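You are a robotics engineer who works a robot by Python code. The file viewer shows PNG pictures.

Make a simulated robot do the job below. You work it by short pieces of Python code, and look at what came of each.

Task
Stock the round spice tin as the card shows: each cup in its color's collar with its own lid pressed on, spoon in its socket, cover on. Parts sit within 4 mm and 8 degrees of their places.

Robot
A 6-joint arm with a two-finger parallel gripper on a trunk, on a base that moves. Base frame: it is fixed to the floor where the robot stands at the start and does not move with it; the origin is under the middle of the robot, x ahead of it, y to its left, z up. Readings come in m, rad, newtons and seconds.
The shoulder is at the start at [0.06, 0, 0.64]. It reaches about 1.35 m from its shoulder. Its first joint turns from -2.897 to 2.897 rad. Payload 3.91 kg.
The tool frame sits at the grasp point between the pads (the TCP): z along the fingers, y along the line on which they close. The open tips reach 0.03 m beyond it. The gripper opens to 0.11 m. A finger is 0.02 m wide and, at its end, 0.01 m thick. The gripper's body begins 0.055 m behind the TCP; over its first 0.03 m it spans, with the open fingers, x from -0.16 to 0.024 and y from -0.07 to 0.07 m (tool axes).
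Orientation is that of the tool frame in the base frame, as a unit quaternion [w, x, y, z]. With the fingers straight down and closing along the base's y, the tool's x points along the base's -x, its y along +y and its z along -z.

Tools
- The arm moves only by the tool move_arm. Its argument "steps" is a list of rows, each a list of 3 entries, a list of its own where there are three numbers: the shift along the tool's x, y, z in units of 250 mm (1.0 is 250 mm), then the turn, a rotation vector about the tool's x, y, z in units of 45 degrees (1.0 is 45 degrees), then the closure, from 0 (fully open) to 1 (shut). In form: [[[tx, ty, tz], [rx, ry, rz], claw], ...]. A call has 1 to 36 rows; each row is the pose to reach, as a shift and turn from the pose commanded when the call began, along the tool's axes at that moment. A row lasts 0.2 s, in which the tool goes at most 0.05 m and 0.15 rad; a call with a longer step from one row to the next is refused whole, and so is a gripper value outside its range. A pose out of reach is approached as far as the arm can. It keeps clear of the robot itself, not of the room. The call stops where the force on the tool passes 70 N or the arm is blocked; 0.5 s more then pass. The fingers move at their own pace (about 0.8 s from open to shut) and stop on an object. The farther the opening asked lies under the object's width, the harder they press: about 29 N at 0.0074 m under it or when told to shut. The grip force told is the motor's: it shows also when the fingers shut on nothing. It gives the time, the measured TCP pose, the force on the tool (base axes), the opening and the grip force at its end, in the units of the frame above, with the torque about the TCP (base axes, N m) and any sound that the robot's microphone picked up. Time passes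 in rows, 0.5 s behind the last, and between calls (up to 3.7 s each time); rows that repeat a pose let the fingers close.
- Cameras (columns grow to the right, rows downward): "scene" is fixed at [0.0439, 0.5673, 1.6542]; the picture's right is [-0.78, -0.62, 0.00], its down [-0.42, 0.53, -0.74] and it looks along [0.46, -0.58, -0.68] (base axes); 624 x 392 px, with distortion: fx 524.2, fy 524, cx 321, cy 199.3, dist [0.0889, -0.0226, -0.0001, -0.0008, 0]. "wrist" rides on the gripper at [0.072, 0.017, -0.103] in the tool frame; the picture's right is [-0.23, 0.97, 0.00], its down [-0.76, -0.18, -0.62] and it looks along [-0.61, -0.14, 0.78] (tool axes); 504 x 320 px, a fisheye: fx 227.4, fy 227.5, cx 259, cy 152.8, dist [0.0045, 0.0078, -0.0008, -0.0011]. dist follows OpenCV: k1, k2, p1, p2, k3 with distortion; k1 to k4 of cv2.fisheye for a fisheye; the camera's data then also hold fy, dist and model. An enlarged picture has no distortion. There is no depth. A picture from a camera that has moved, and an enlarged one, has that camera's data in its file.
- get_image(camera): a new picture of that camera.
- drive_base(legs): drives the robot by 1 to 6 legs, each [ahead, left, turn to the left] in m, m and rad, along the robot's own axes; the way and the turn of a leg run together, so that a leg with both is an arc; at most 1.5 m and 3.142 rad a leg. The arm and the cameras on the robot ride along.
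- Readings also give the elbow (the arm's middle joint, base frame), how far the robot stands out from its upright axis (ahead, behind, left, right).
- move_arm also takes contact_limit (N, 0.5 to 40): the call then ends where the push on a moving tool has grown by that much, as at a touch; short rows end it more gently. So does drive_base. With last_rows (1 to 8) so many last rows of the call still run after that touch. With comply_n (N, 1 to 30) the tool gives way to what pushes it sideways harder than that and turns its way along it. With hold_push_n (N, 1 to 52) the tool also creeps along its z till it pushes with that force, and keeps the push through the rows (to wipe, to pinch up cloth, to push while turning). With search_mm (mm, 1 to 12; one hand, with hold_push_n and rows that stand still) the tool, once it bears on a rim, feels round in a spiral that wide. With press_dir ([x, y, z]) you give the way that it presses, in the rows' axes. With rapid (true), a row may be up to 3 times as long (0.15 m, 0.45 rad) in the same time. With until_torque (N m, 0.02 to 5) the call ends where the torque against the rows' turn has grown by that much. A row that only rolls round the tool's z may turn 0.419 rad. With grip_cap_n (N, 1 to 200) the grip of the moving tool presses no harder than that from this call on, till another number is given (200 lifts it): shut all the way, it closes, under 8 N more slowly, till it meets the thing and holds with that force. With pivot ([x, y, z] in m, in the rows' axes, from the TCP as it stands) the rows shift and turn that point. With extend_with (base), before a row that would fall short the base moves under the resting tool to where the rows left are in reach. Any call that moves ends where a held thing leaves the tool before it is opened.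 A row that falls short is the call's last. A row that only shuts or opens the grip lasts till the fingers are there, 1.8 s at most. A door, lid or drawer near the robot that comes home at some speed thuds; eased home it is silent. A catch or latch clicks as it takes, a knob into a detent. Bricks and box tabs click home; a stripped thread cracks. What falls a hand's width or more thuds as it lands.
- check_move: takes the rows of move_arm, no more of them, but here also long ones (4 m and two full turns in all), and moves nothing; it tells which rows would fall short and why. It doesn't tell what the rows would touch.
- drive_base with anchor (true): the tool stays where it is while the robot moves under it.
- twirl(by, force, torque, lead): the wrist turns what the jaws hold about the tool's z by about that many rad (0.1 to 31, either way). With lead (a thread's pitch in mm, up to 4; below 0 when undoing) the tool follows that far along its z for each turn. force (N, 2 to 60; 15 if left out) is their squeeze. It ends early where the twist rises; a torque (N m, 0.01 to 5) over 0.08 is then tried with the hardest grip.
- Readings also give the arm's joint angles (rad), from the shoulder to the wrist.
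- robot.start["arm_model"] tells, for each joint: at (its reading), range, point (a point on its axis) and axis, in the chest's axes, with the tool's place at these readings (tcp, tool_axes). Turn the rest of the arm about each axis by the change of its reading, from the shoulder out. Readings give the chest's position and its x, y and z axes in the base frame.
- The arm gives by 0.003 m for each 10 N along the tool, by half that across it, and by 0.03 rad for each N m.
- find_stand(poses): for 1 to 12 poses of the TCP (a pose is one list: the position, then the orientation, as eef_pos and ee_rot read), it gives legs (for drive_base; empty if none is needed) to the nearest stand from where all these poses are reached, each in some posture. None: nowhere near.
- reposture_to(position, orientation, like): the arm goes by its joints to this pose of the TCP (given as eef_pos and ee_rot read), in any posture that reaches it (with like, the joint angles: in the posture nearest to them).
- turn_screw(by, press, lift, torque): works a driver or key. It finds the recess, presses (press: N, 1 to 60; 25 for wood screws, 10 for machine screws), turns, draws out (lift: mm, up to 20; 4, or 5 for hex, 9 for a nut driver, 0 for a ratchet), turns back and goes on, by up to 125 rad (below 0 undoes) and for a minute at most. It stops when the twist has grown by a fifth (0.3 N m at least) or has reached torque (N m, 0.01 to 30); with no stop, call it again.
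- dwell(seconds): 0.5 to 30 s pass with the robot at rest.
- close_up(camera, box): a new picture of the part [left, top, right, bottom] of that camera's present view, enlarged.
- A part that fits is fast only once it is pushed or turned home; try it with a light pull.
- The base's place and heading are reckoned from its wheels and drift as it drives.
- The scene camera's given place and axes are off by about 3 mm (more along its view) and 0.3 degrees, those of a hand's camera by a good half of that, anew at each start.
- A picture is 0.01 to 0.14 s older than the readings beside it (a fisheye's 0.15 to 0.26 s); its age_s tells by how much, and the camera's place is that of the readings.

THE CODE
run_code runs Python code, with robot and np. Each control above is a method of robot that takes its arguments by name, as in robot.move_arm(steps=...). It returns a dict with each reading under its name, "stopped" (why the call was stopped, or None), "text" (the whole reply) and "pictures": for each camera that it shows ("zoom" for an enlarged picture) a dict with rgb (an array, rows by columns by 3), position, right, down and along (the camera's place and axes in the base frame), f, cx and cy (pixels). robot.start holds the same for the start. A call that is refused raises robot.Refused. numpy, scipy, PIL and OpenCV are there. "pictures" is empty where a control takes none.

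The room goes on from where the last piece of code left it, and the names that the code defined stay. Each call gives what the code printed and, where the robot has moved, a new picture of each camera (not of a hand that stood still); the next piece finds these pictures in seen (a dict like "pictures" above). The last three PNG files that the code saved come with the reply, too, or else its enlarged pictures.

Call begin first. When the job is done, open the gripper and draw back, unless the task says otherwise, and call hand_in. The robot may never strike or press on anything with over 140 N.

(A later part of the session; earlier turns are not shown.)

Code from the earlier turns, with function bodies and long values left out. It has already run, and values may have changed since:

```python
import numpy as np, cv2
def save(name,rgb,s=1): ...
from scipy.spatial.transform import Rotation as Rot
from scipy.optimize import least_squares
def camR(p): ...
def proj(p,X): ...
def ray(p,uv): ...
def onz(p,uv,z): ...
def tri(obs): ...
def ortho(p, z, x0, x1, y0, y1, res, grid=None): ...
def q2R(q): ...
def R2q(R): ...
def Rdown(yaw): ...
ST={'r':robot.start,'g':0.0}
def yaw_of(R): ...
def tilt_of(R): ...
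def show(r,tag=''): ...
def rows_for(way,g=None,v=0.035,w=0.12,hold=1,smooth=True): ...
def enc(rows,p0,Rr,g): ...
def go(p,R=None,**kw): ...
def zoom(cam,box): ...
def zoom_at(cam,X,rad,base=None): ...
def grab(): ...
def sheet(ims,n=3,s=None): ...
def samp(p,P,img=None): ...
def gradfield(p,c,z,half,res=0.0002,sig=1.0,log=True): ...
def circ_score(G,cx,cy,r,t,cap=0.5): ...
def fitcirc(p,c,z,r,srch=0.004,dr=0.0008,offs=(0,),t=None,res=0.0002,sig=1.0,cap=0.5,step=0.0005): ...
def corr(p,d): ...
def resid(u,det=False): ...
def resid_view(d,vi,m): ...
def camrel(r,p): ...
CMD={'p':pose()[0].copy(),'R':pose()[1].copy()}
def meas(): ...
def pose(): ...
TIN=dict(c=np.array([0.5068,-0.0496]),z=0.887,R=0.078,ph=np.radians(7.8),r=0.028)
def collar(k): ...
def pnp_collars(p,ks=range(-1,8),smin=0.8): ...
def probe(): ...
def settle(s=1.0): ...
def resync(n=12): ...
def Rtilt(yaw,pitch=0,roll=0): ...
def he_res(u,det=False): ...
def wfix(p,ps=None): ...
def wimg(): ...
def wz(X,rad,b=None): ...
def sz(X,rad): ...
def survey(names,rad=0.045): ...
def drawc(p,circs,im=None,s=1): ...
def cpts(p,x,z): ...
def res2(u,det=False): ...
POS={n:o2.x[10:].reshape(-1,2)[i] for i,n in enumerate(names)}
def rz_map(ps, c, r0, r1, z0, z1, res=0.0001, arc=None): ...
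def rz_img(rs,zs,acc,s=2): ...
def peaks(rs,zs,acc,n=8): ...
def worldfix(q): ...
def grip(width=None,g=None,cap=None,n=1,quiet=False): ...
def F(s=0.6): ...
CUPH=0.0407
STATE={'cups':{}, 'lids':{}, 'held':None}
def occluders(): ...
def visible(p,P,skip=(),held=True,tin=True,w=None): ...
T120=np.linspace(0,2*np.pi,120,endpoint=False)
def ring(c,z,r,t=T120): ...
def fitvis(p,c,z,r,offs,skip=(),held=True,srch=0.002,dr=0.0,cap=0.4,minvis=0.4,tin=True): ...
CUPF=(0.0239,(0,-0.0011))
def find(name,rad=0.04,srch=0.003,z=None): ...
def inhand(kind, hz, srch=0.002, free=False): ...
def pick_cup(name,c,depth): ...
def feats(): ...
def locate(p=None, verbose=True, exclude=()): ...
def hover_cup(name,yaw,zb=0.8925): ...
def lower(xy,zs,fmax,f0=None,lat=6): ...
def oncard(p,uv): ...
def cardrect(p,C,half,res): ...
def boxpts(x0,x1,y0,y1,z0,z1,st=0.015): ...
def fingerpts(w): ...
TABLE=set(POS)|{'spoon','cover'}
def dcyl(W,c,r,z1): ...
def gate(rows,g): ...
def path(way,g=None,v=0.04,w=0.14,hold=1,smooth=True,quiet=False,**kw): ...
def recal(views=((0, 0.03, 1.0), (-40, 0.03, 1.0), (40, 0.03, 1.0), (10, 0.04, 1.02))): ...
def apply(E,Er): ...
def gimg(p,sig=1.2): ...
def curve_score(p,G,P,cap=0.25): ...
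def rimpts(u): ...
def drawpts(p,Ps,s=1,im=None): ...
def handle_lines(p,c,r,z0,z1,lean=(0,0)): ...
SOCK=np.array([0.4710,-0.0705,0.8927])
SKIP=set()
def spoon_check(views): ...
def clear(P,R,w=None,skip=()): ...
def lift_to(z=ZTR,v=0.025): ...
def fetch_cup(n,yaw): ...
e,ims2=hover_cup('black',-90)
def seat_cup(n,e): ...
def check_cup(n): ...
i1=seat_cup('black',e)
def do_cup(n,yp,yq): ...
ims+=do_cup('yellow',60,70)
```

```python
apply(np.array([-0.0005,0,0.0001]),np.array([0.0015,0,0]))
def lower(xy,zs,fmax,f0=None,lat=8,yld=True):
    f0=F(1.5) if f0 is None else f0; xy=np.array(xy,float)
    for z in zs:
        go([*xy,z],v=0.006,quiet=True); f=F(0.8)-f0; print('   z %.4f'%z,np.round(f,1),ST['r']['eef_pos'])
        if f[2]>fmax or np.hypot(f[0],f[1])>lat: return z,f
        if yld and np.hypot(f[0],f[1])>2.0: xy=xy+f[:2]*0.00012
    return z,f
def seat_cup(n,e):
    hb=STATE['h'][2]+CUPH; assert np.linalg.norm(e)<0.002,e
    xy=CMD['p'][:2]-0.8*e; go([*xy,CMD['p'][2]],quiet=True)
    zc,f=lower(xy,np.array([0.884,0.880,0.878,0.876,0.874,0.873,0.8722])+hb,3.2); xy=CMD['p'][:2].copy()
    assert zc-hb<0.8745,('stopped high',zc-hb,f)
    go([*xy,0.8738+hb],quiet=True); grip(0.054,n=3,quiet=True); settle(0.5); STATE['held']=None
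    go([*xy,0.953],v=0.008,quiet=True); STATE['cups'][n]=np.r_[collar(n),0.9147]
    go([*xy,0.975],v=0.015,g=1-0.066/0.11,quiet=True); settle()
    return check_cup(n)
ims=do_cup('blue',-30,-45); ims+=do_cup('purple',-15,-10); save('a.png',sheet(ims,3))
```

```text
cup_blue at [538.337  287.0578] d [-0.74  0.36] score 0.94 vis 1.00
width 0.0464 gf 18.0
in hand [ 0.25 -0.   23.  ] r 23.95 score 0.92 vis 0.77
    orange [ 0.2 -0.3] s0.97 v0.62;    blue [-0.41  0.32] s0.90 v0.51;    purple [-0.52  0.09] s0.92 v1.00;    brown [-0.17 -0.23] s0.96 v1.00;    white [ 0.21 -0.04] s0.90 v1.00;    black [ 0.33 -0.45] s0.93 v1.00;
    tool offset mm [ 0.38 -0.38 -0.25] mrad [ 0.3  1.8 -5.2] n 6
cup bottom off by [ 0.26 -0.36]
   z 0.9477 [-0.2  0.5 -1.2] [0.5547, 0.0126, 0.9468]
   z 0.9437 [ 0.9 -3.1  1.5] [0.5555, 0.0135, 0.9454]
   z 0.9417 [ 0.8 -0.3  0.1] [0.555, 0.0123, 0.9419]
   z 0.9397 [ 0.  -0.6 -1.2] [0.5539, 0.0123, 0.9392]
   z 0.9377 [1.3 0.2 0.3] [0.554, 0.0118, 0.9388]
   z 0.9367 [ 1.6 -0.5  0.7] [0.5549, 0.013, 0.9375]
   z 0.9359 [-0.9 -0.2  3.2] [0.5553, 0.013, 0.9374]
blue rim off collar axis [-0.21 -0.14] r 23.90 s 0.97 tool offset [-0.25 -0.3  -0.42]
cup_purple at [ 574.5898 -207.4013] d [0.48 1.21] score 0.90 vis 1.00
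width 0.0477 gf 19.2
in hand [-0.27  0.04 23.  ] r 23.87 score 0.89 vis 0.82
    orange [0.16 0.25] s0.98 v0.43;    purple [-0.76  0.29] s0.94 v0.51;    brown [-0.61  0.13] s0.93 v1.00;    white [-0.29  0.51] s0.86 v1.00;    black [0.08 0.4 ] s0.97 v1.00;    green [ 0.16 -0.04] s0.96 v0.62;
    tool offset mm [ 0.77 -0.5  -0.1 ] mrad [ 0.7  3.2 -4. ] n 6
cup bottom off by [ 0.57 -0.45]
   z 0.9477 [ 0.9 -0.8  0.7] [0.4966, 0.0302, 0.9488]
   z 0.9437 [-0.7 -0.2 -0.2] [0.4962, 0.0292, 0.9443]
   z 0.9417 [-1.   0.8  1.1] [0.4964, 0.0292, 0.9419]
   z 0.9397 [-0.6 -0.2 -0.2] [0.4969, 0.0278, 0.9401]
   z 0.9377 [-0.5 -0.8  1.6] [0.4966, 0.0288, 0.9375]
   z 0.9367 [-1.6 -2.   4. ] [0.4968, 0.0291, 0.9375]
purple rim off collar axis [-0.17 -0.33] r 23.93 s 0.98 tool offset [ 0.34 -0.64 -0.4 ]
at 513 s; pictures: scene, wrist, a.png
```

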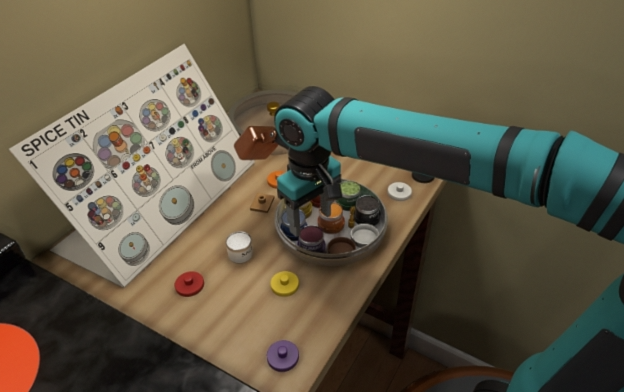

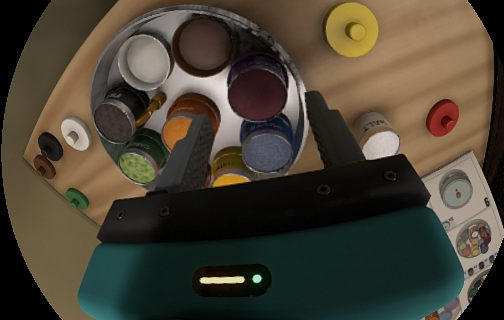

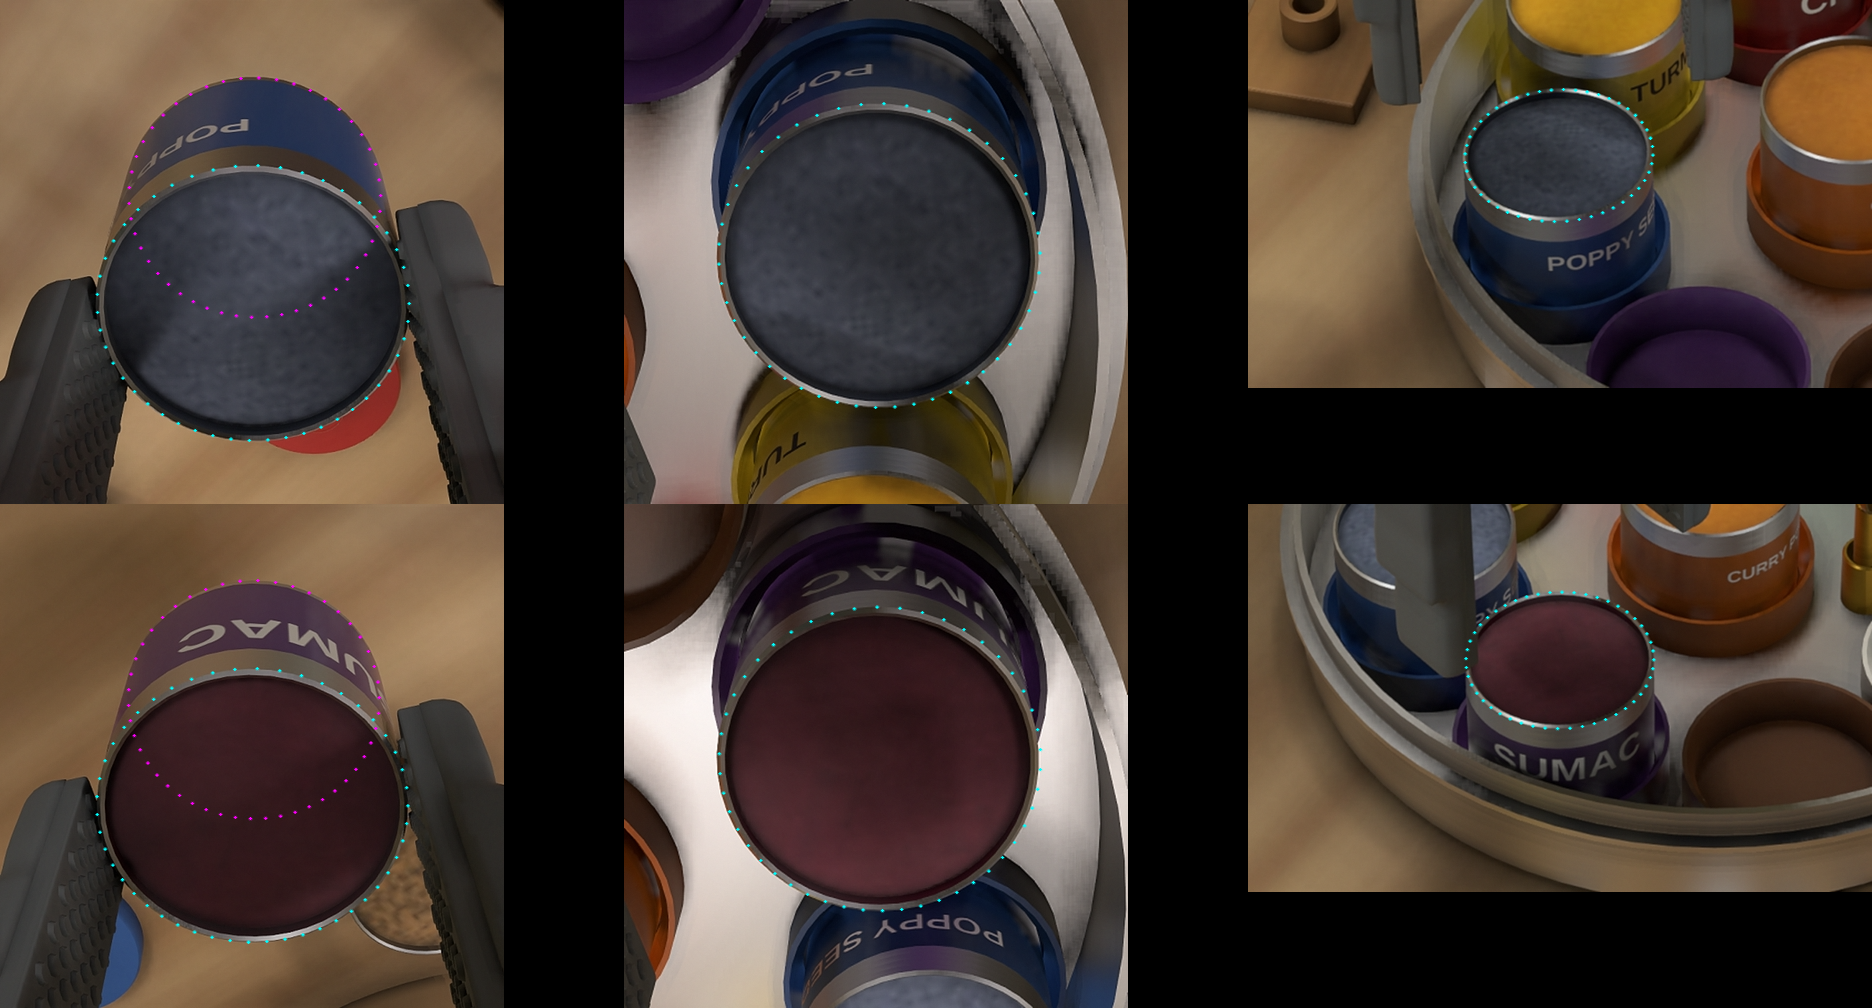

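```python
apply(np.array([0.0002,-0.0003,-0.0002]),np.array([0,0,-0.002]))
ims=do_cup('brown',0,30); ims+=do_cup('white',-60,-62); save('a.png',sheet(ims,3))
```

```text
cup_brown at [ 659.1279 -198.7043] d [0.01 0.7 ] score 0.91 vis 1.00
width 0.0477 gf 18.8
in hand [ 0.24  0.16 23.  ] r 23.69 score 0.90 vis 0.82
    brown [-0.2   0.52] s0.91 v0.52;    white [-0.2   0.51] s0.90 v1.00;    black [0.44 0.28] s0.97 v1.00;    green [ 0.99 -0.56] s0.87 v1.00;    red [ 1.69 -0.8 ] s0.99 v0.46;
    tool offset mm [ 0.53 -0.61 -0.73] mrad [0.8 6.2 0.6] n 5
cup bottom off by [ 0.13 -0.56]
   z 0.9477 [-0.5 -0.1 -0.3] [0.4471, 0.0, 0.9465]
   z 0.9437 [-1.9 -3.2 -0.5] [0.4458, -0.0027, 0.9432]
   z 0.9417 [ 0.3 -1.2  0.2] [0.4453, -0.0013, 0.9415]
   z 0.9397 [ 0.6 -1.1  0.5] [0.4462, -0.0021, 0.9393]
   z 0.9377 [-3.5 -1.   2.7] [0.4468, -0.0022, 0.9388]
   z 0.9367 [-2.2 -2.   5.6] [0.4452, -0.0019, 0.9397]
brown rim off collar axis [-0.03 -0.1 ] r 23.86 s 0.97 tool offset [ 0.33 -0.51 -0.26]
cup_white at [598.4503 123.2399] d [-0.55 -1.3 ] score 0.90 vis 1.00
width 0.048 gf 18.9
in hand [-0.22 -0.09 23.  ] r 23.92 score 0.88 vis 0.83
    orange [-0.27 -0.85] s0.98 v0.63;    yellow [-0.33 -0.83] s0.97 v0.53;    blue [-0.83 -0.76] s0.91 v1.00;    purple [-0.79 -0.88] s0.93 v1.00;    brown [-0.77 -0.85] s0.98 v1.00;    white [-0.69 -0.85] s0.96 v0.52;
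    tool offset mm [ 0.68  0.78 -0.17] mrad [ 2.6  0.6 -1.1] n 6
cup bottom off by [0.64 0.95]
   z 0.9477 [-0.2  0.6  0.4] [0.4302, -0.0602, 0.9482]
   z 0.9437 [0.7 0.  0.8] [0.4296, -0.0607, 0.9445]
   z 0.9417 [ 1.5 -1.   0.5] [0.4304, -0.0607, 0.9416]
   z 0.9397 [-1.1 -2.2  0.7] [0.4297, -0.0594, 0.9393]
   z 0.9377 [-0.5  0.2  1.1] [0.43, -0.0599, 0.9378]
   z 0.9367 [-1.9 -2.   4.1] [0.4302, -0.0596, 0.9377]
white rim off collar axis [-0.3   0.14] r 23.63 s 0.91 tool offset [ 0.61  0.12 -0.17]
at 588 s; pictures: scene, wrist, a.png
```

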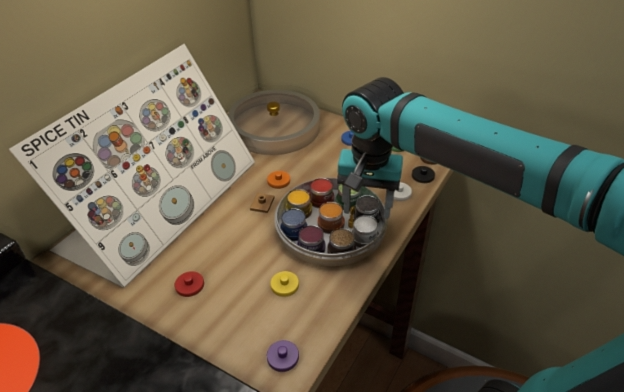

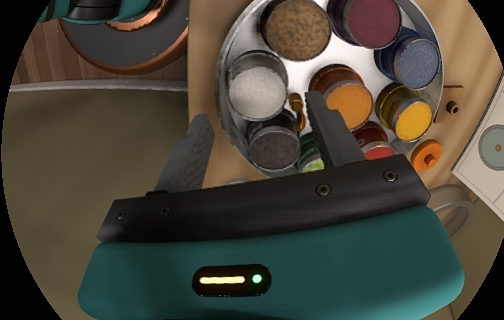

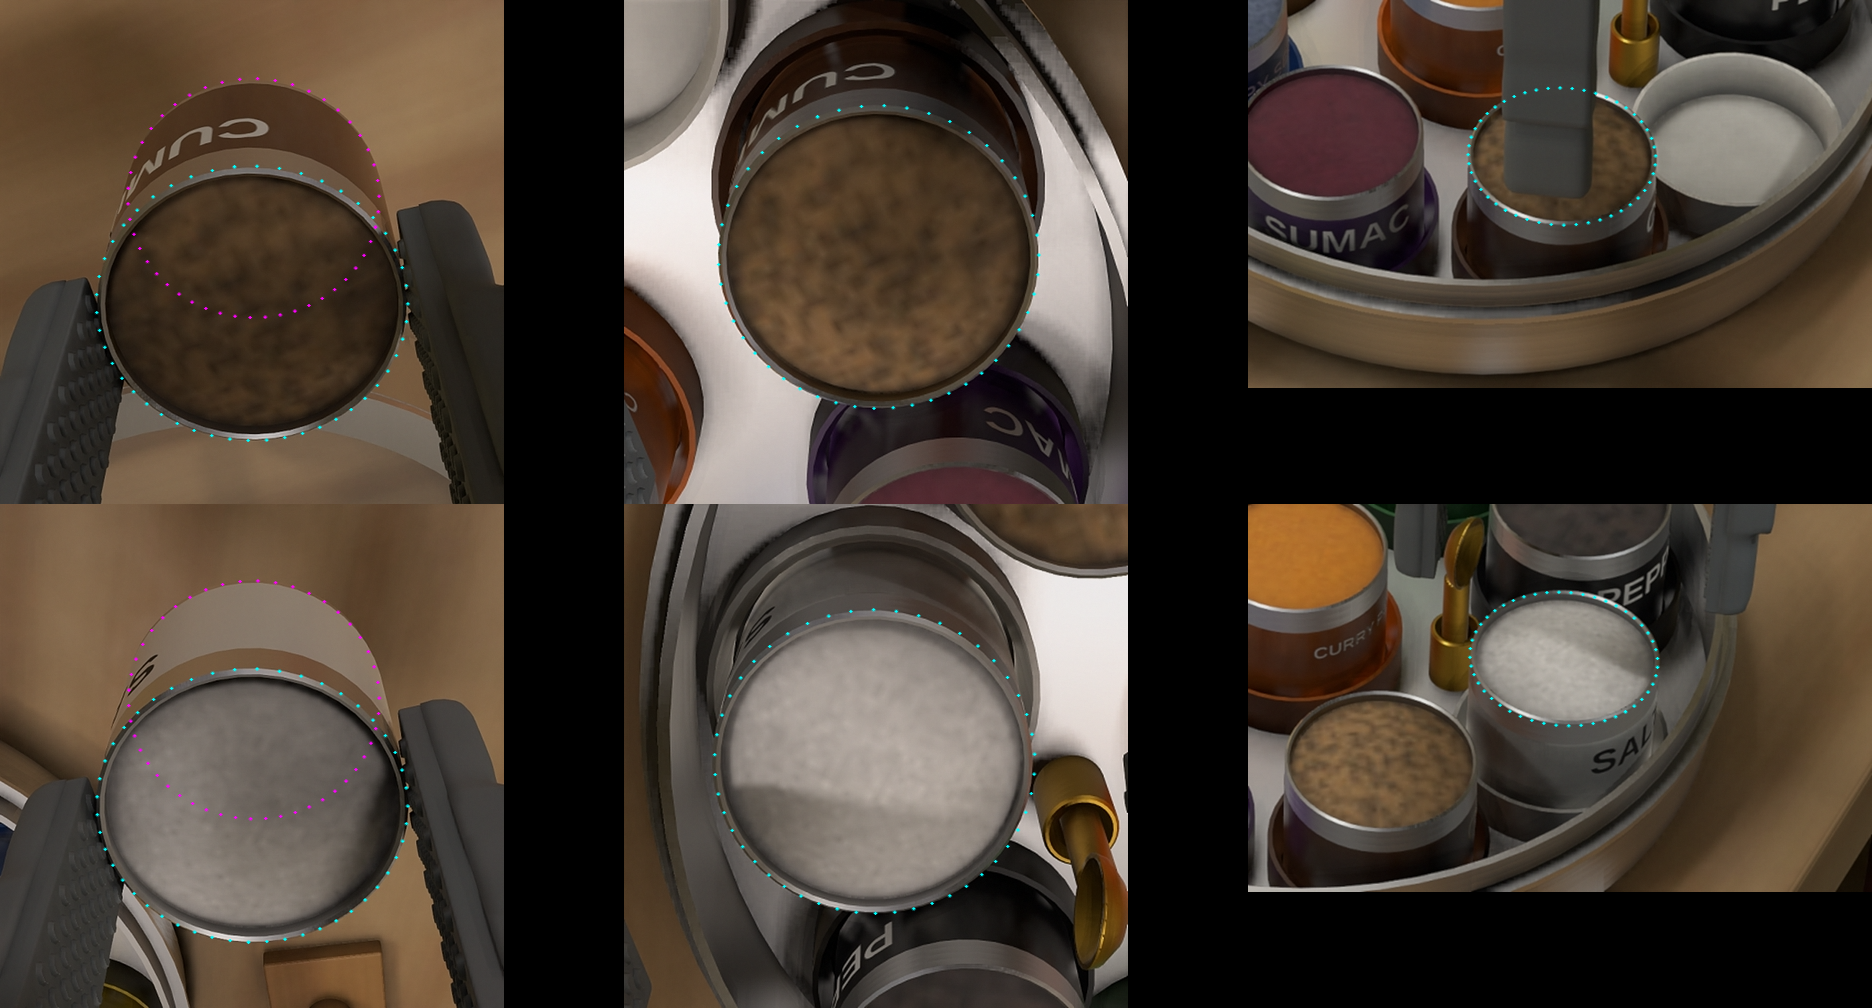

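```python
def survey_tin(views=((-110,0.035,1.01),(-50,0.035,1.01),(10,0.035,1.01),(70,0.035,1.01),(130,0.035,1.01)),scene=True):
    obs=[]; poses=[]
    for vi,(yaw,dd,zt) in enumerate(views):
        c=TIN['c']-dd*np.array([np.cos(np.radians(yaw)),np.sin(np.radians(yaw))]); go([*c,zt],yaw,g=0.0,quiet=True); settle()
        b=wimg(); poses.append(pose())
        for n,c,z,r,offs,skip in feats():
            if visible(b,ring(c,z,r),skip).mean()<0.6: continue
            p=wz([*c,z],0.034,b); f=fitvis(p,c,z,r,offs,skip,srch=0.002,dr=0.0003,cap=0.35,minvis=0.6)
            if f is None or f[1]<0.7: continue
            x,s,v=f; obs.append((vi,n,p,proj(p,ring(x,z,x[2],T120[v][::3]))))
    Fs=feats(); nm=[f[0] for f in Fs]; nv=len(views)
    def fr(u):
        C=u[:27].reshape(9,3); V=u[27:27+6*nv].reshape(nv,6); out=[]
        for vi,n,p,uv in obs:
            i=nm.index(n); P,R=poses[vi]; q=wfix(p,(P+V[vi,:3],Rot.from_rotvec(V[vi,3:]).as_matrix()@R))
            X=onz(q,uv,C[i,2])[:,:2]; out.append((np.linalg.norm(X-C[i,:2],axis=1)-Fs[i][3]-u[-1 if n in STATE['lids'] else -2])/0.00015/np.sqrt(10))
        return np.r_[np.concatenate(out),(V[:,:3]/0.0004).ravel(),(V[:,3:]/0.003).ravel(),u[-2:]/0.0002]
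    u0=np.r_[np.array([[*f[1],f[2]] for f in Fs]).ravel(),np.zeros(6*nv+2)]
    oo=least_squares(fr,u0,x_scale=1e-3,loss='soft_l1'); C=oo.x[:27].reshape(9,3)
    for i,n in enumerate(nm): print(n,'off collar',np.round((C[i,:2]-collar(n))*1000,2),'z %.2f'%(C[i,2]*1000),'views',sum(o_[1]==n for o_ in obs))
    print(np.round(oo.x[27:27+6*nv].reshape(nv,6)*1000,1),oo.x[-2:]*1000)
    return dict(zip(nm,C))
lift_to(1.0); CS=survey_tin()
go([0.42,-0.30,1.06],20,quiet=True); settle()
save('a.png',drawc(sz([*TIN['c'],0.9],0.115),[(*c,0.0239) for c in CS.values()],s=2))
```

```text
orange off collar [-0.48 -0.36] z 915.99 views 5
yellow off collar [-0.94 -0.54] z 915.84 views 4
blue off collar [-1.17 -0.74] z 916.16 views 4
purple off collar [-0.87 -0.95] z 916.02 views 3
brown off collar [-0.54 -0.61] z 915.55 views 3
white off collar [-0.42 -0.62] z 915.31 views 5
black off collar [-0.49  0.02] z 916.05 views 4
green off collar [-0.89 -0.45] z 915.90 views 3
red off collar [-1.   -0.71] z 916.11 views 3
[[-1.1  0.  -0.3  1.  -8.9  0.9]
 [ 0.1 -0.1 -0.2  1.7  3.1  0.3]
 [-0.   0.4 -0.1  0.8  3.9 -3.6]
 [ 0.6 -0.5  0.3 -2.9  4.8 -0.6]
 [ 0.   0.1  0.3  2.6  8.3  0.5]] [-0.1839  0.    ]
at 614 s; pictures: scene, wrist, a.png
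```

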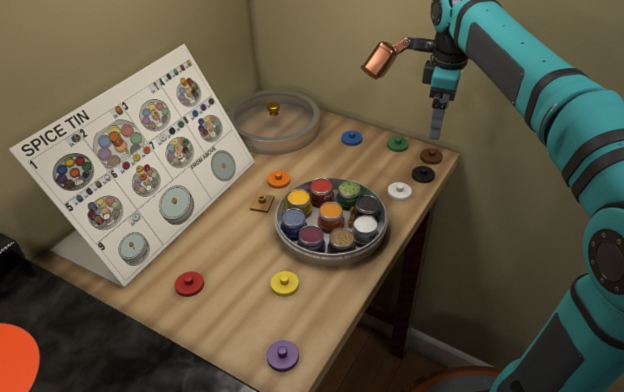

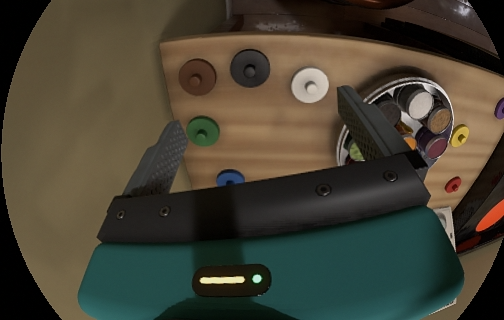

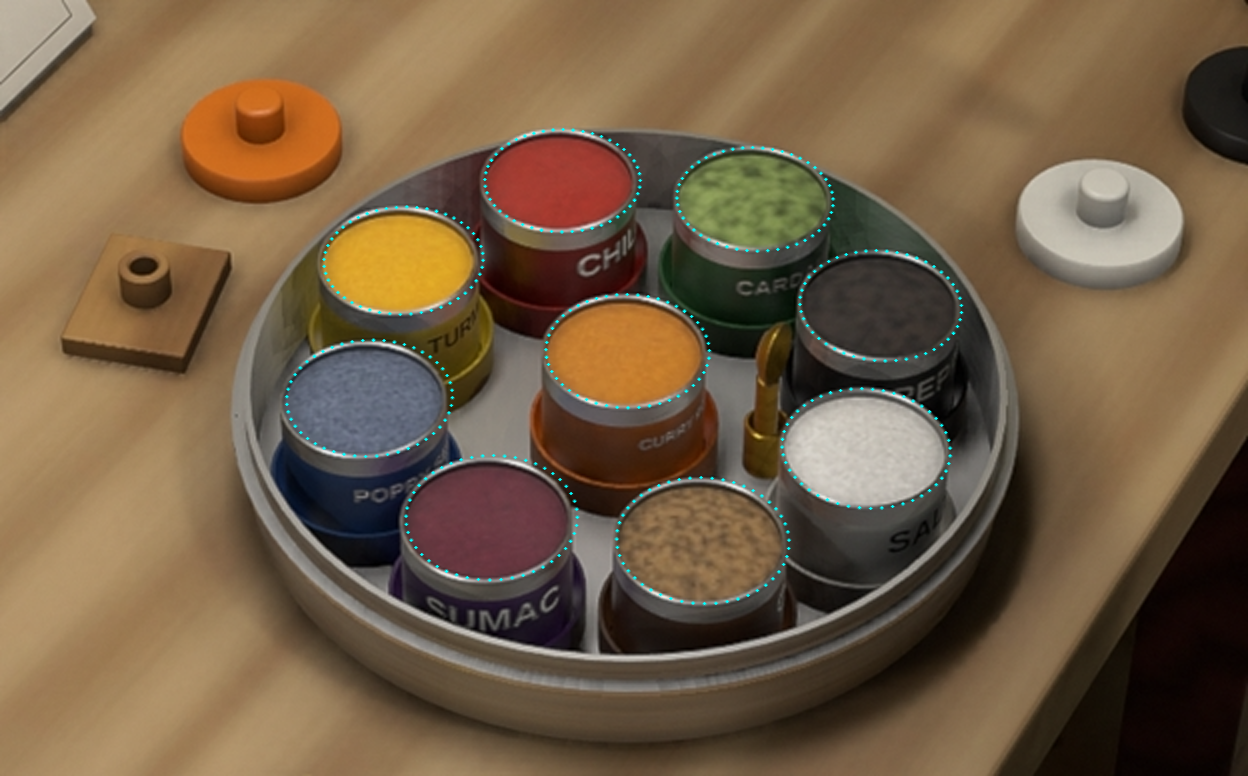

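```python
off=np.mean([CS[n][:2]-collar(n) for n in CS],0); print(off)
TIN['c']=TIN['c']+off; SOCK[:2]+=off; ZCUP=0.9153; CUPF=(0.0238,(0,-0.0011))
for n in CS: STATE['cups'][n]=np.r_[CS[n][:2],ZCUP]
LZ=0.0308   # lid's top face along the tool's z
def fetch_lid(n,yaw,zhov=0.935):
    name='lid_'+n; SKIP.clear(); lift_to(1.0)
    go([*POS[name],1.0],yaw,g=1-0.030/0.11,quiet=True); go([*POS[name],zhov],v=0.025,quiet=True); settle()
    c,i1=find(name)
    assert np.linalg.norm(c-POS[name])<0.003
    SKIP.add(name); zt=0.880+LZ
    f0=F(); go([*c,zt+0.003],v=0.012,quiet=True); go([*c,zt],v=0.005,quiet=True); f1=F(); print('force',np.round(f1-f0,1))
    assert (f1-f0)[2]<5,(f1-f0)
    r=grip(g=1.0,cap=25,n=3,quiet=True); settle(0.5); print('width',ST['r']['grip_width'],'gf',ST['r']['grip_force'])
    assert 0.011<ST['r']['grip_width']<0.018
    TABLE.discard(name); SKIP.clear(); STATE['held']=[(0,0,LZ,LZ+0.010,0.0262)]
    go([*c,zt+0.008],v=0.005,quiet=True); go([*c,1.0],v=0.025,quiet=True); settle()
    return [i1]+lid_inhand()
def lid_inhand():
    h,i2=inhand('lid',LZ)
    STATE['held']=[(h[0],h[1],LZ-0.0005,LZ+0.0105,0.0268)]; STATE['h']=h
    P,R=pose(); ct=P+R@h; cb=P+R@(h+[0,0,0.0097]); zs=sz(ct,0.04); zw=wz(ct,0.036)
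    cs=[(*ct,0.0256),(*cb,0.0262,(255,0,255))]
    return [drawc(zw,cs),drawc(zs,cs)]
def hover_lid(n,yaw):
    h=STATE['h']; R=Rdown(yaw); c=STATE['cups'][n][:2]; hb=h+[0,0,0.010]
    tgt=np.r_[c,ZCUP+0.014]-R@hb
    go([tgt[0],tgt[1],CMD['p'][2]],R,v=0.03,w=0.12,quiet=True); go(tgt,v=0.015,quiet=True); settle()
    Pt,Rt,ims=locate(); e=(Pt+Rt@hb)[:2]-c; print('lid off by',np.round(e*1000,2))
    assert np.linalg.norm(e)<0.0025
    go([*(CMD['p'][:2]-0.8*e),ZCUP+0.002+hb[2]],v=0.006,quiet=True); settle()
    Pt,Rt,_=locate(verbose=False); e=(Pt+Rt@hb)[:2]-c; print('low: lid off by',np.round(e*1000,2),'tilt',np.round(tilt_of(Rt),2))
    return e,ims
ims=fetch_lid('red',-70)
e,ims2=hover_lid('red',-50)
save('a.png',sheet(ims,3)); save('b.png',sheet(ims2,4)); save('c.png',sheet([wz([*collar('red'),0.915],0.04)['rgb'],sz([*collar('red'),0.915],0.04)['rgb']],2),1.5)
```

```text
[-0.0008 -0.0006]
lid_red at [620.4334 236.0537] d [ 0.3  -0.24] score 0.79 vis 0.70
force [-1.2  0.6 -0.3]
width 0.0145 gf 24.1
in hand [-1.46 -0.01 30.8 ] r 25.48 score 0.93 vis 0.52
    orange [0.89 0.38] s0.98 v0.79;    yellow [0.83 0.27] s0.93 v1.00;    black [0.71 0.13] s0.93 v1.00;    green [0.74 0.15] s0.95 v0.98;
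    tool offset mm [-0.84 -0.29 -0.1 ] mrad [ 0.6 -0.6  0.3] n 4
lid off by [-0.82 -0.27]
Traceback (most recent call last):
  File "code48", line 31, in hover_lid
    go([*(CMD['p'][:2]-0.8*e),ZCUP+0.002+hb[2]],v=0.006,quiet=True); settle()
    ~~^^^^^^^^^^^^^^^^^^^^^^^^^^^^^^^^^^^^^^^^^^^^^^^^^^^^^^^^^^^^^
  File "code7", line 42, in go
    return path([(p,R)],**kw)
  File "code31", line 39, in path
    rows,g=rows_for(way,g,v,w,hold,smooth); gate(rows,g)
                                            ~~~~^^^^^^^^
  File "code31", line 37, in gate
    if k not in SKIP and v<MARG.get(k,0.002): raise Exception('clearance %s %.4f at %s yaw %.0f'%(k,v,p,yaw_of(R)))
                                              ^^^^^^^^^^^^^^^^^^^^^^^^^^^^^^^^^^^^^^^^^^^^^^^^^^^^^^^^^^^^^^^^^^^^^
Exception: clearance h_red 0.0015 at [ 0.5682 -0.0961  0.9581] yaw -50
at 636 s; pictures: scene, wrist, 1107_zoom.png, 1108_zoom.png, 1109_zoom.png
```

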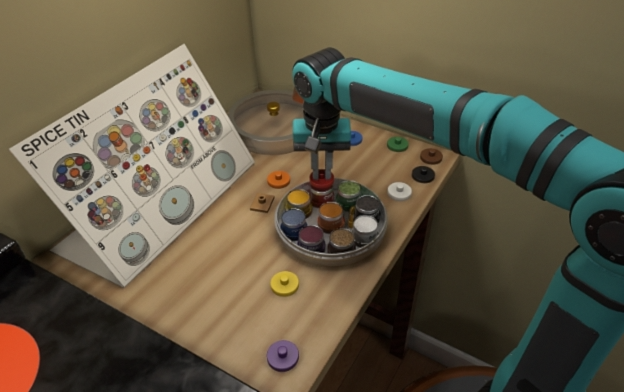

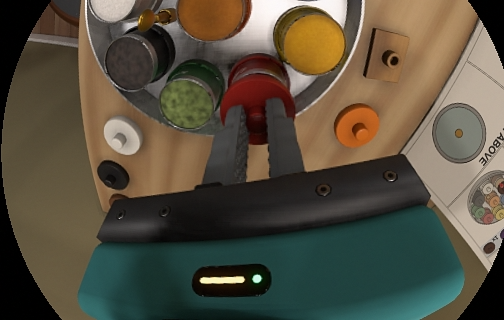

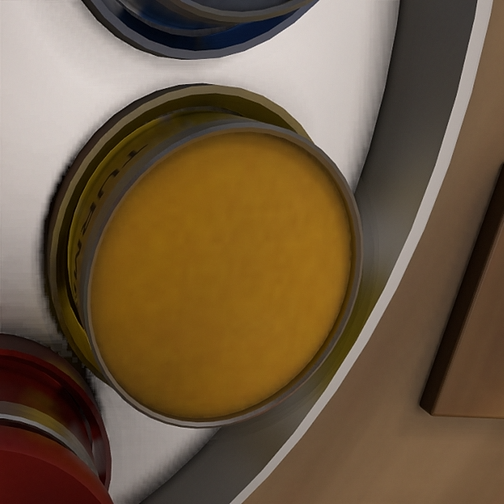

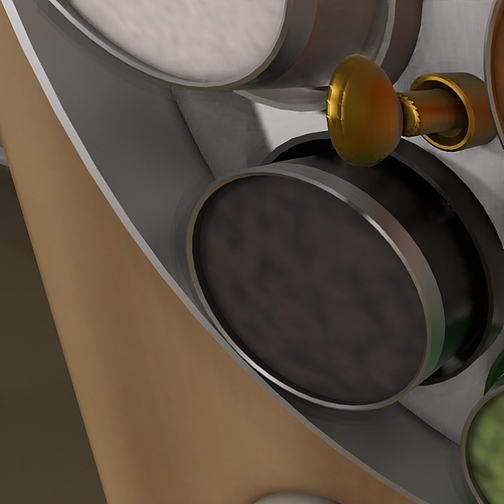

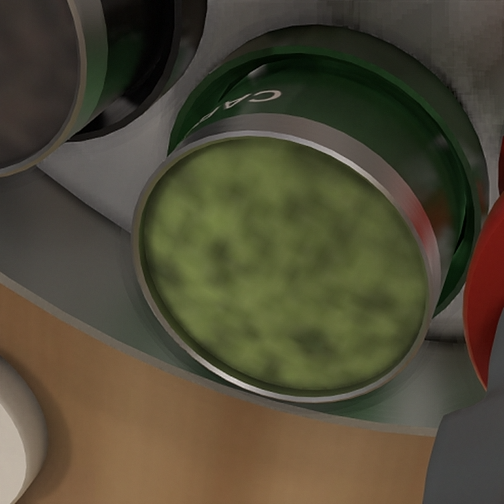

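```python
save('a.png',sheet(ims,3))
i=lid_inhand(); save('b.png',i[0],2); save('c.png',i[1],2)
```

```text
in hand [ 3.    0.93 30.8 ] r 24.89 score 0.82 vis 0.53
at 636 s; pictures: a.png, b.png, c.png
```

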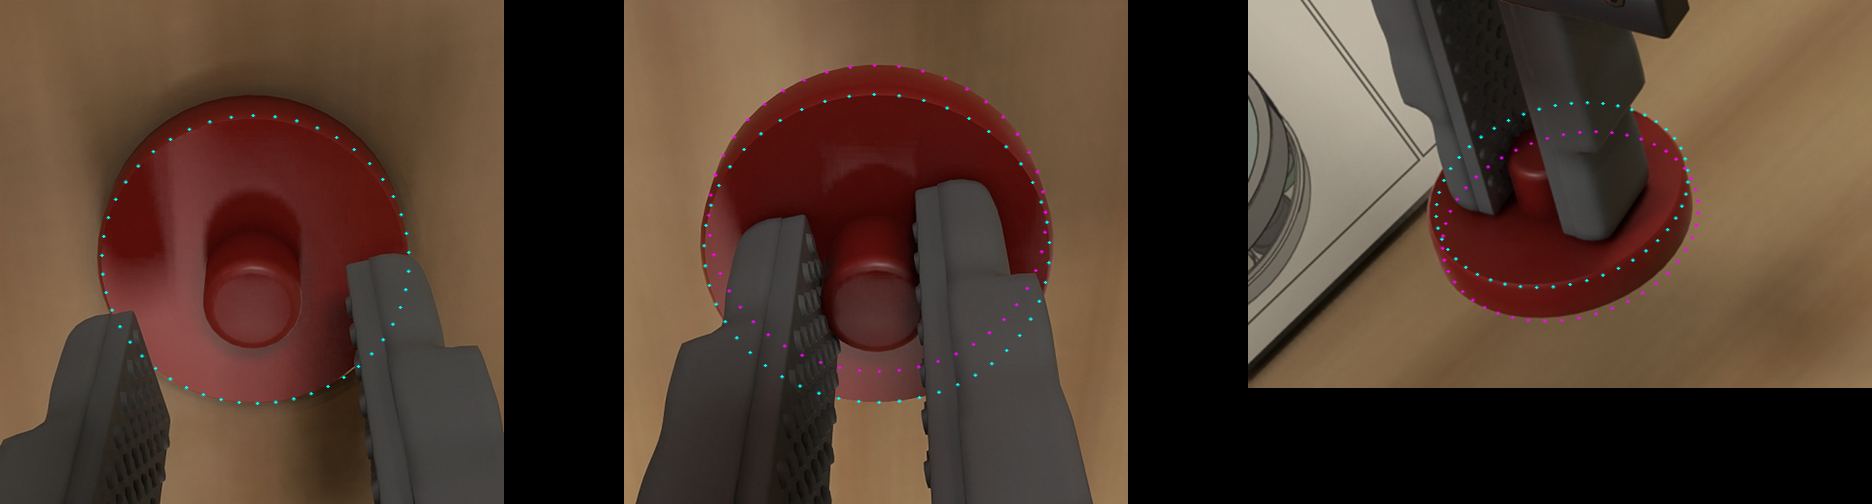

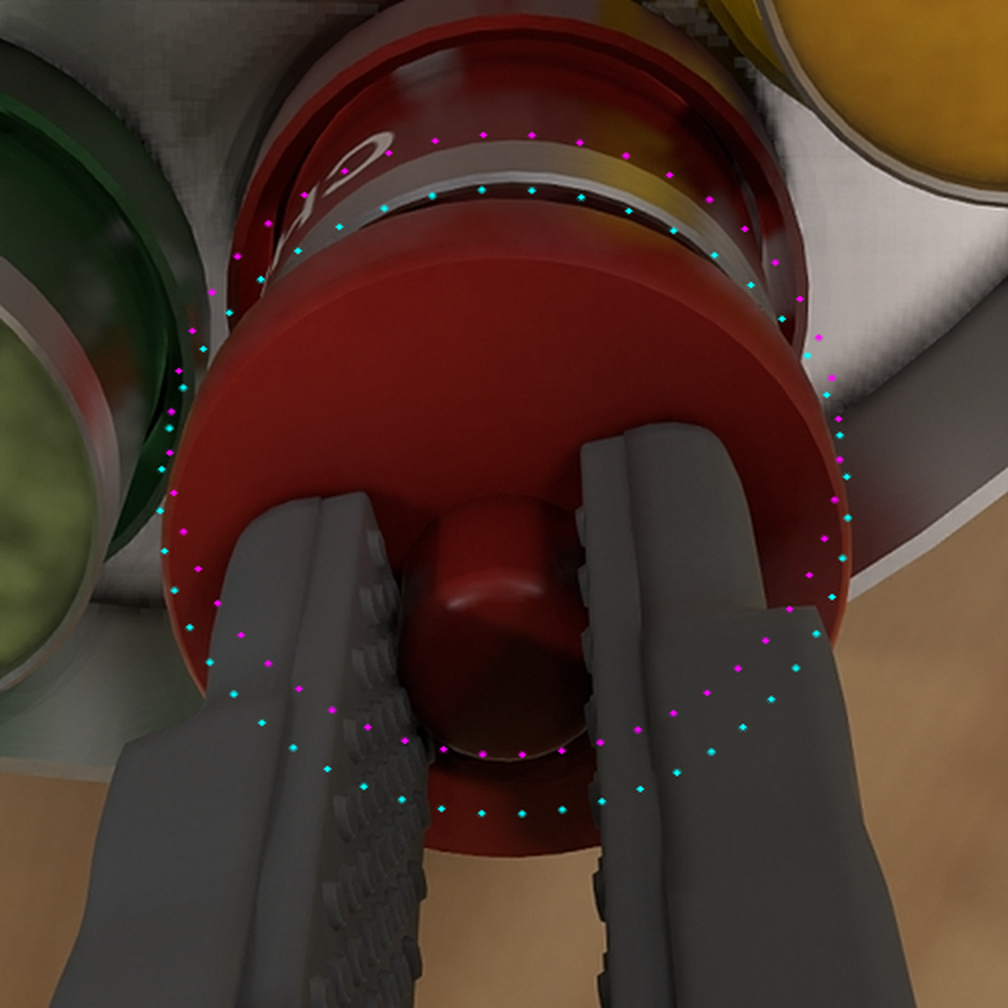

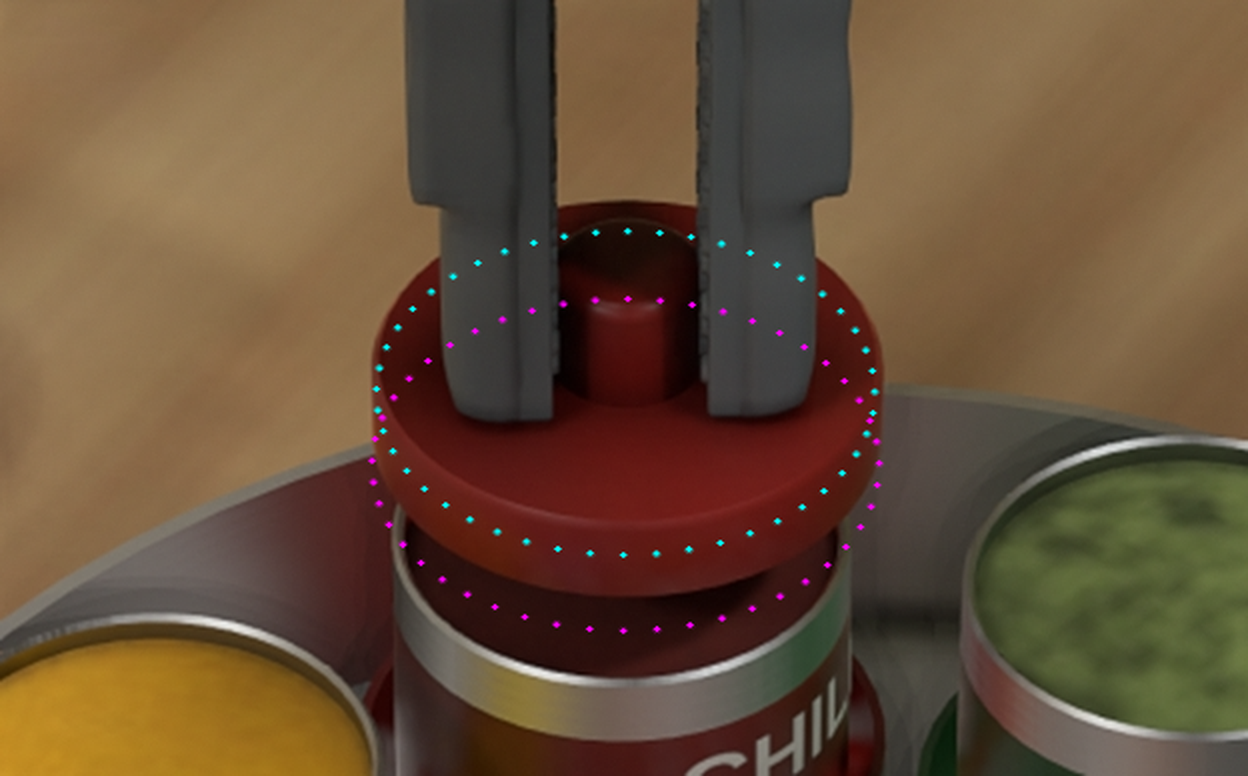

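```python
h=np.array([-0.00146,-0.00001,LZ]); STATE['h']=h; STATE['held']=[(h[0],h[1],LZ-0.0005,LZ+0.0105,0.0268)]
Pt,Rt,_=locate(verbose=False); ct=Pt+Rt@h; cb=Pt+Rt@(h+[0,0,0.0097]); c=STATE['cups']['red']; print(ct,c)
zw=wfix(wz(ct-[0,0,0.008],0.036),(Pt,Rt)); zs=sz(ct-[0,0,0.008],0.036)
cs=[(*ct,0.0256),(*cb,0.0262,(255,0,255)),(*c,0.0238,(0,255,0))]
save('a.png',drawc(zw,cs,s=2)); save('b.png',drawc(zs,cs,s=2))
```

```text
[ 0.5677 -0.0977  0.9392] [ 0.5685 -0.0974  0.9153]
at 636 s; pictures: a.png, b.png
```

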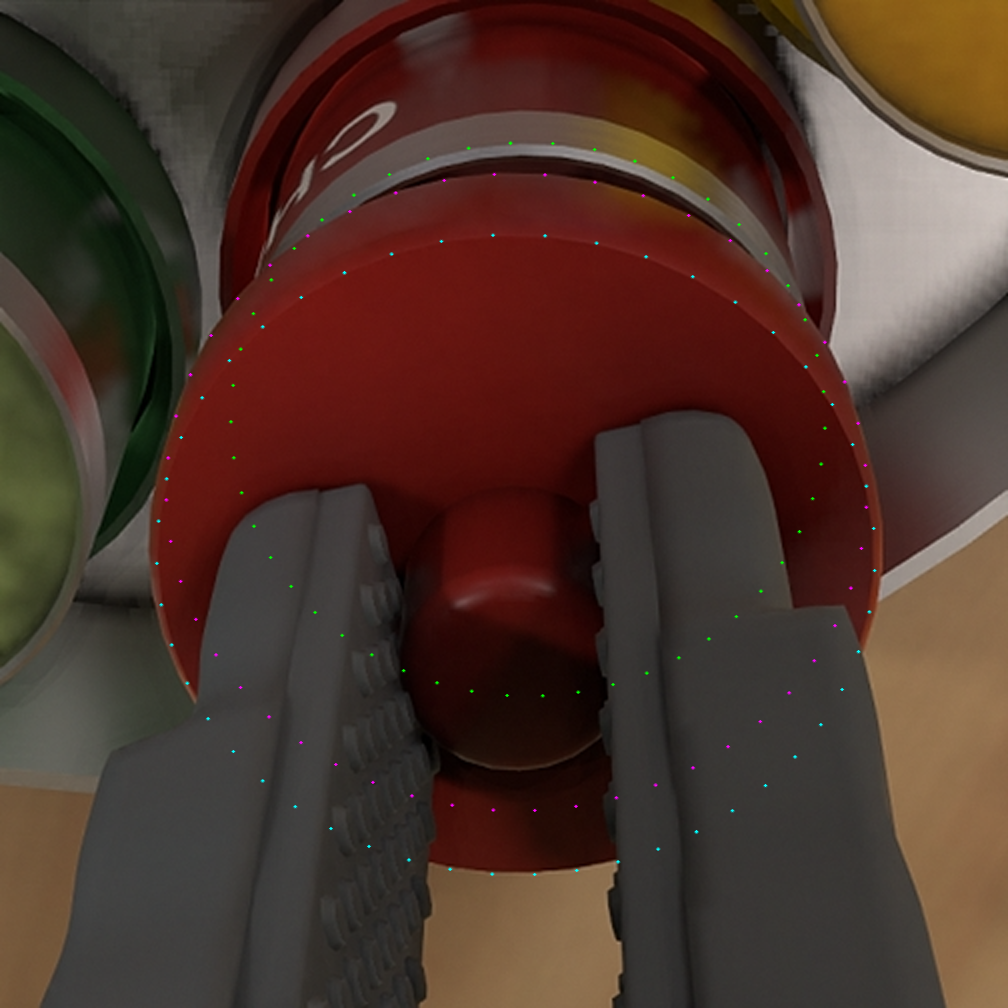

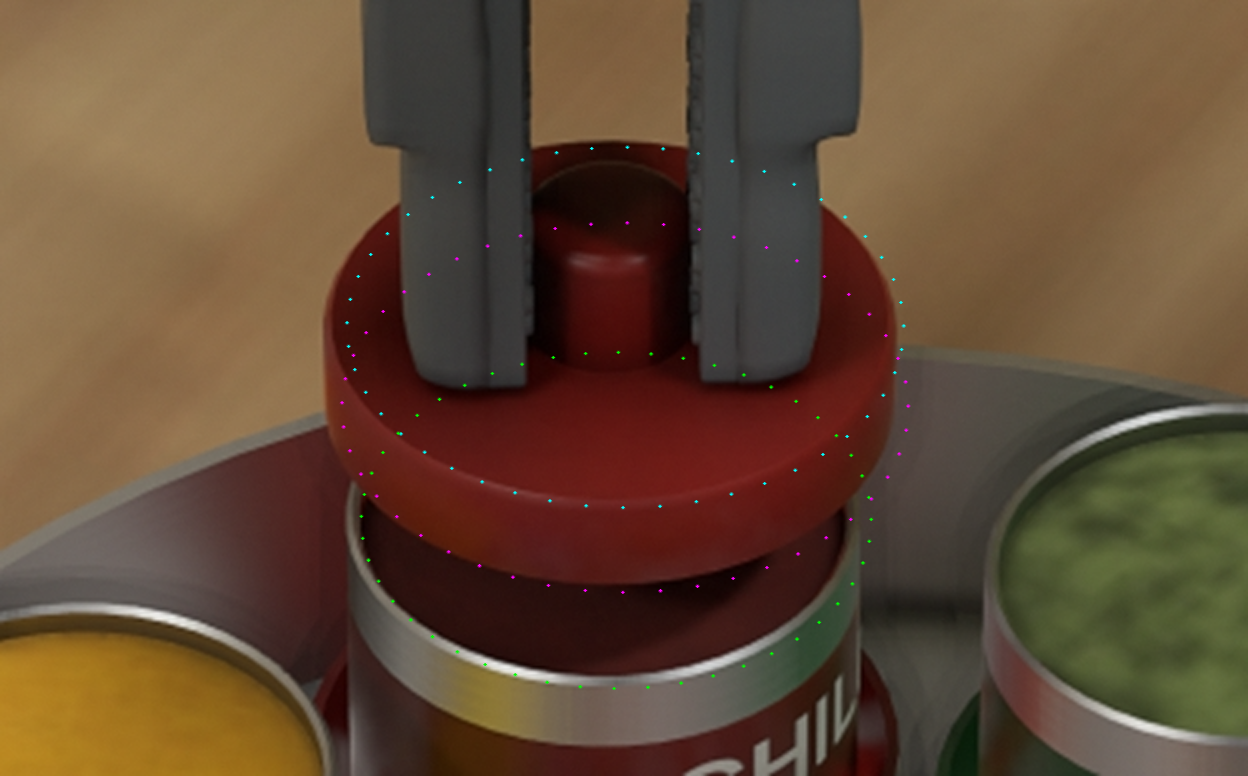

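```python
CMD['p']=CMD['p']-np.r_[off,0]; TIN['c']=TIN['c']-off; SOCK[:2]-=off
for n in STATE['cups']: STATE['cups'][n][:2]-=off
n='red'; SKIP.clear(); SKIP.update({'h_'+n,'in_'+n})
hb=h+[0,0,0.010]; c=STATE['cups'][n][:2]; e=np.array([-0.00082,-0.00027])
go([*(CMD['p'][:2]-0.8*e),ZCUP+0.002+hb[2]],v=0.006,quiet=True); settle()
Pt,Rt,_=locate(verbose=False); e=(Pt+Rt@hb)[:2]-c; print('low: lid off by',np.round(e*1000,2),'tilt',np.round(tilt_of(Rt),2))
xy=CMD['p'][:2]-0.7*e; f0=F(2.0)
def lid_height():
    Pt,Rt,_=locate(verbose=False); return Pt
for zb in [0.9155,0.914,0.9125,0.911,0.9095,0.908,0.9065,0.905,0.9035]:
    r=go([*xy,zb+hb[2]],v=0.006,quiet=True); f=F(0.8)-f0; print('lid bottom cmd %.4f'%zb,np.round(f,1),'meas bottom %.4f'%(ST['r']['eef_pos'][2]-hb[2]),ST['r']['wrist_torque'])
    if f[2]>12 or np.hypot(f[0],f[1])>6: break
save('a.png',wz([*c,0.915],0.04)['rgb'],2); save('b.png',sz([*c,0.915],0.036)['rgb'],2)
```

```text
low: lid off by [-0.16  0.05] tilt [ 0.06 -0.03]
lid bottom cmd 0.9155 [ 0.3  0.5 -1.4] meas bottom 0.9164 [0.0, -0.03, -0.02]
lid bottom cmd 0.9140 [0.8 0.3 0.8] meas bottom 0.9144 [0.0, -0.01, 0.0]
lid bottom cmd 0.9125 [0.2 0.7 0.2] meas bottom 0.9135 [0.0, 0.0, 0.02]
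lid bottom cmd 0.9110 [ 1.4 -0.4 -0.3] meas bottom 0.9128 [0.01, 0.0, 0.0]
lid bottom cmd 0.9095 [ 0.4  0.8 -0.1] meas bottom 0.9091 [-0.04, -0.02, -0.04]
lid bottom cmd 0.9080 [ 1.2  0.2 -0.3] meas bottom 0.9086 [0.02, -0.01, 0.0]
lid bottom cmd 0.9065 [0.6 1.3 2.7] meas bottom 0.9072 [0.04, -0.02, -0.04]
lid bottom cmd 0.9050 [1.9 0.7 5.1] meas bottom 0.9071 [0.03, -0.08, 0.01]
lid bottom cmd 0.9035 [1.4 1.2 8. ] meas bottom 0.9070 [-0.02, -0.04, -0.03]
at 652 s; pictures: scene, wrist, a.png, b.png
```

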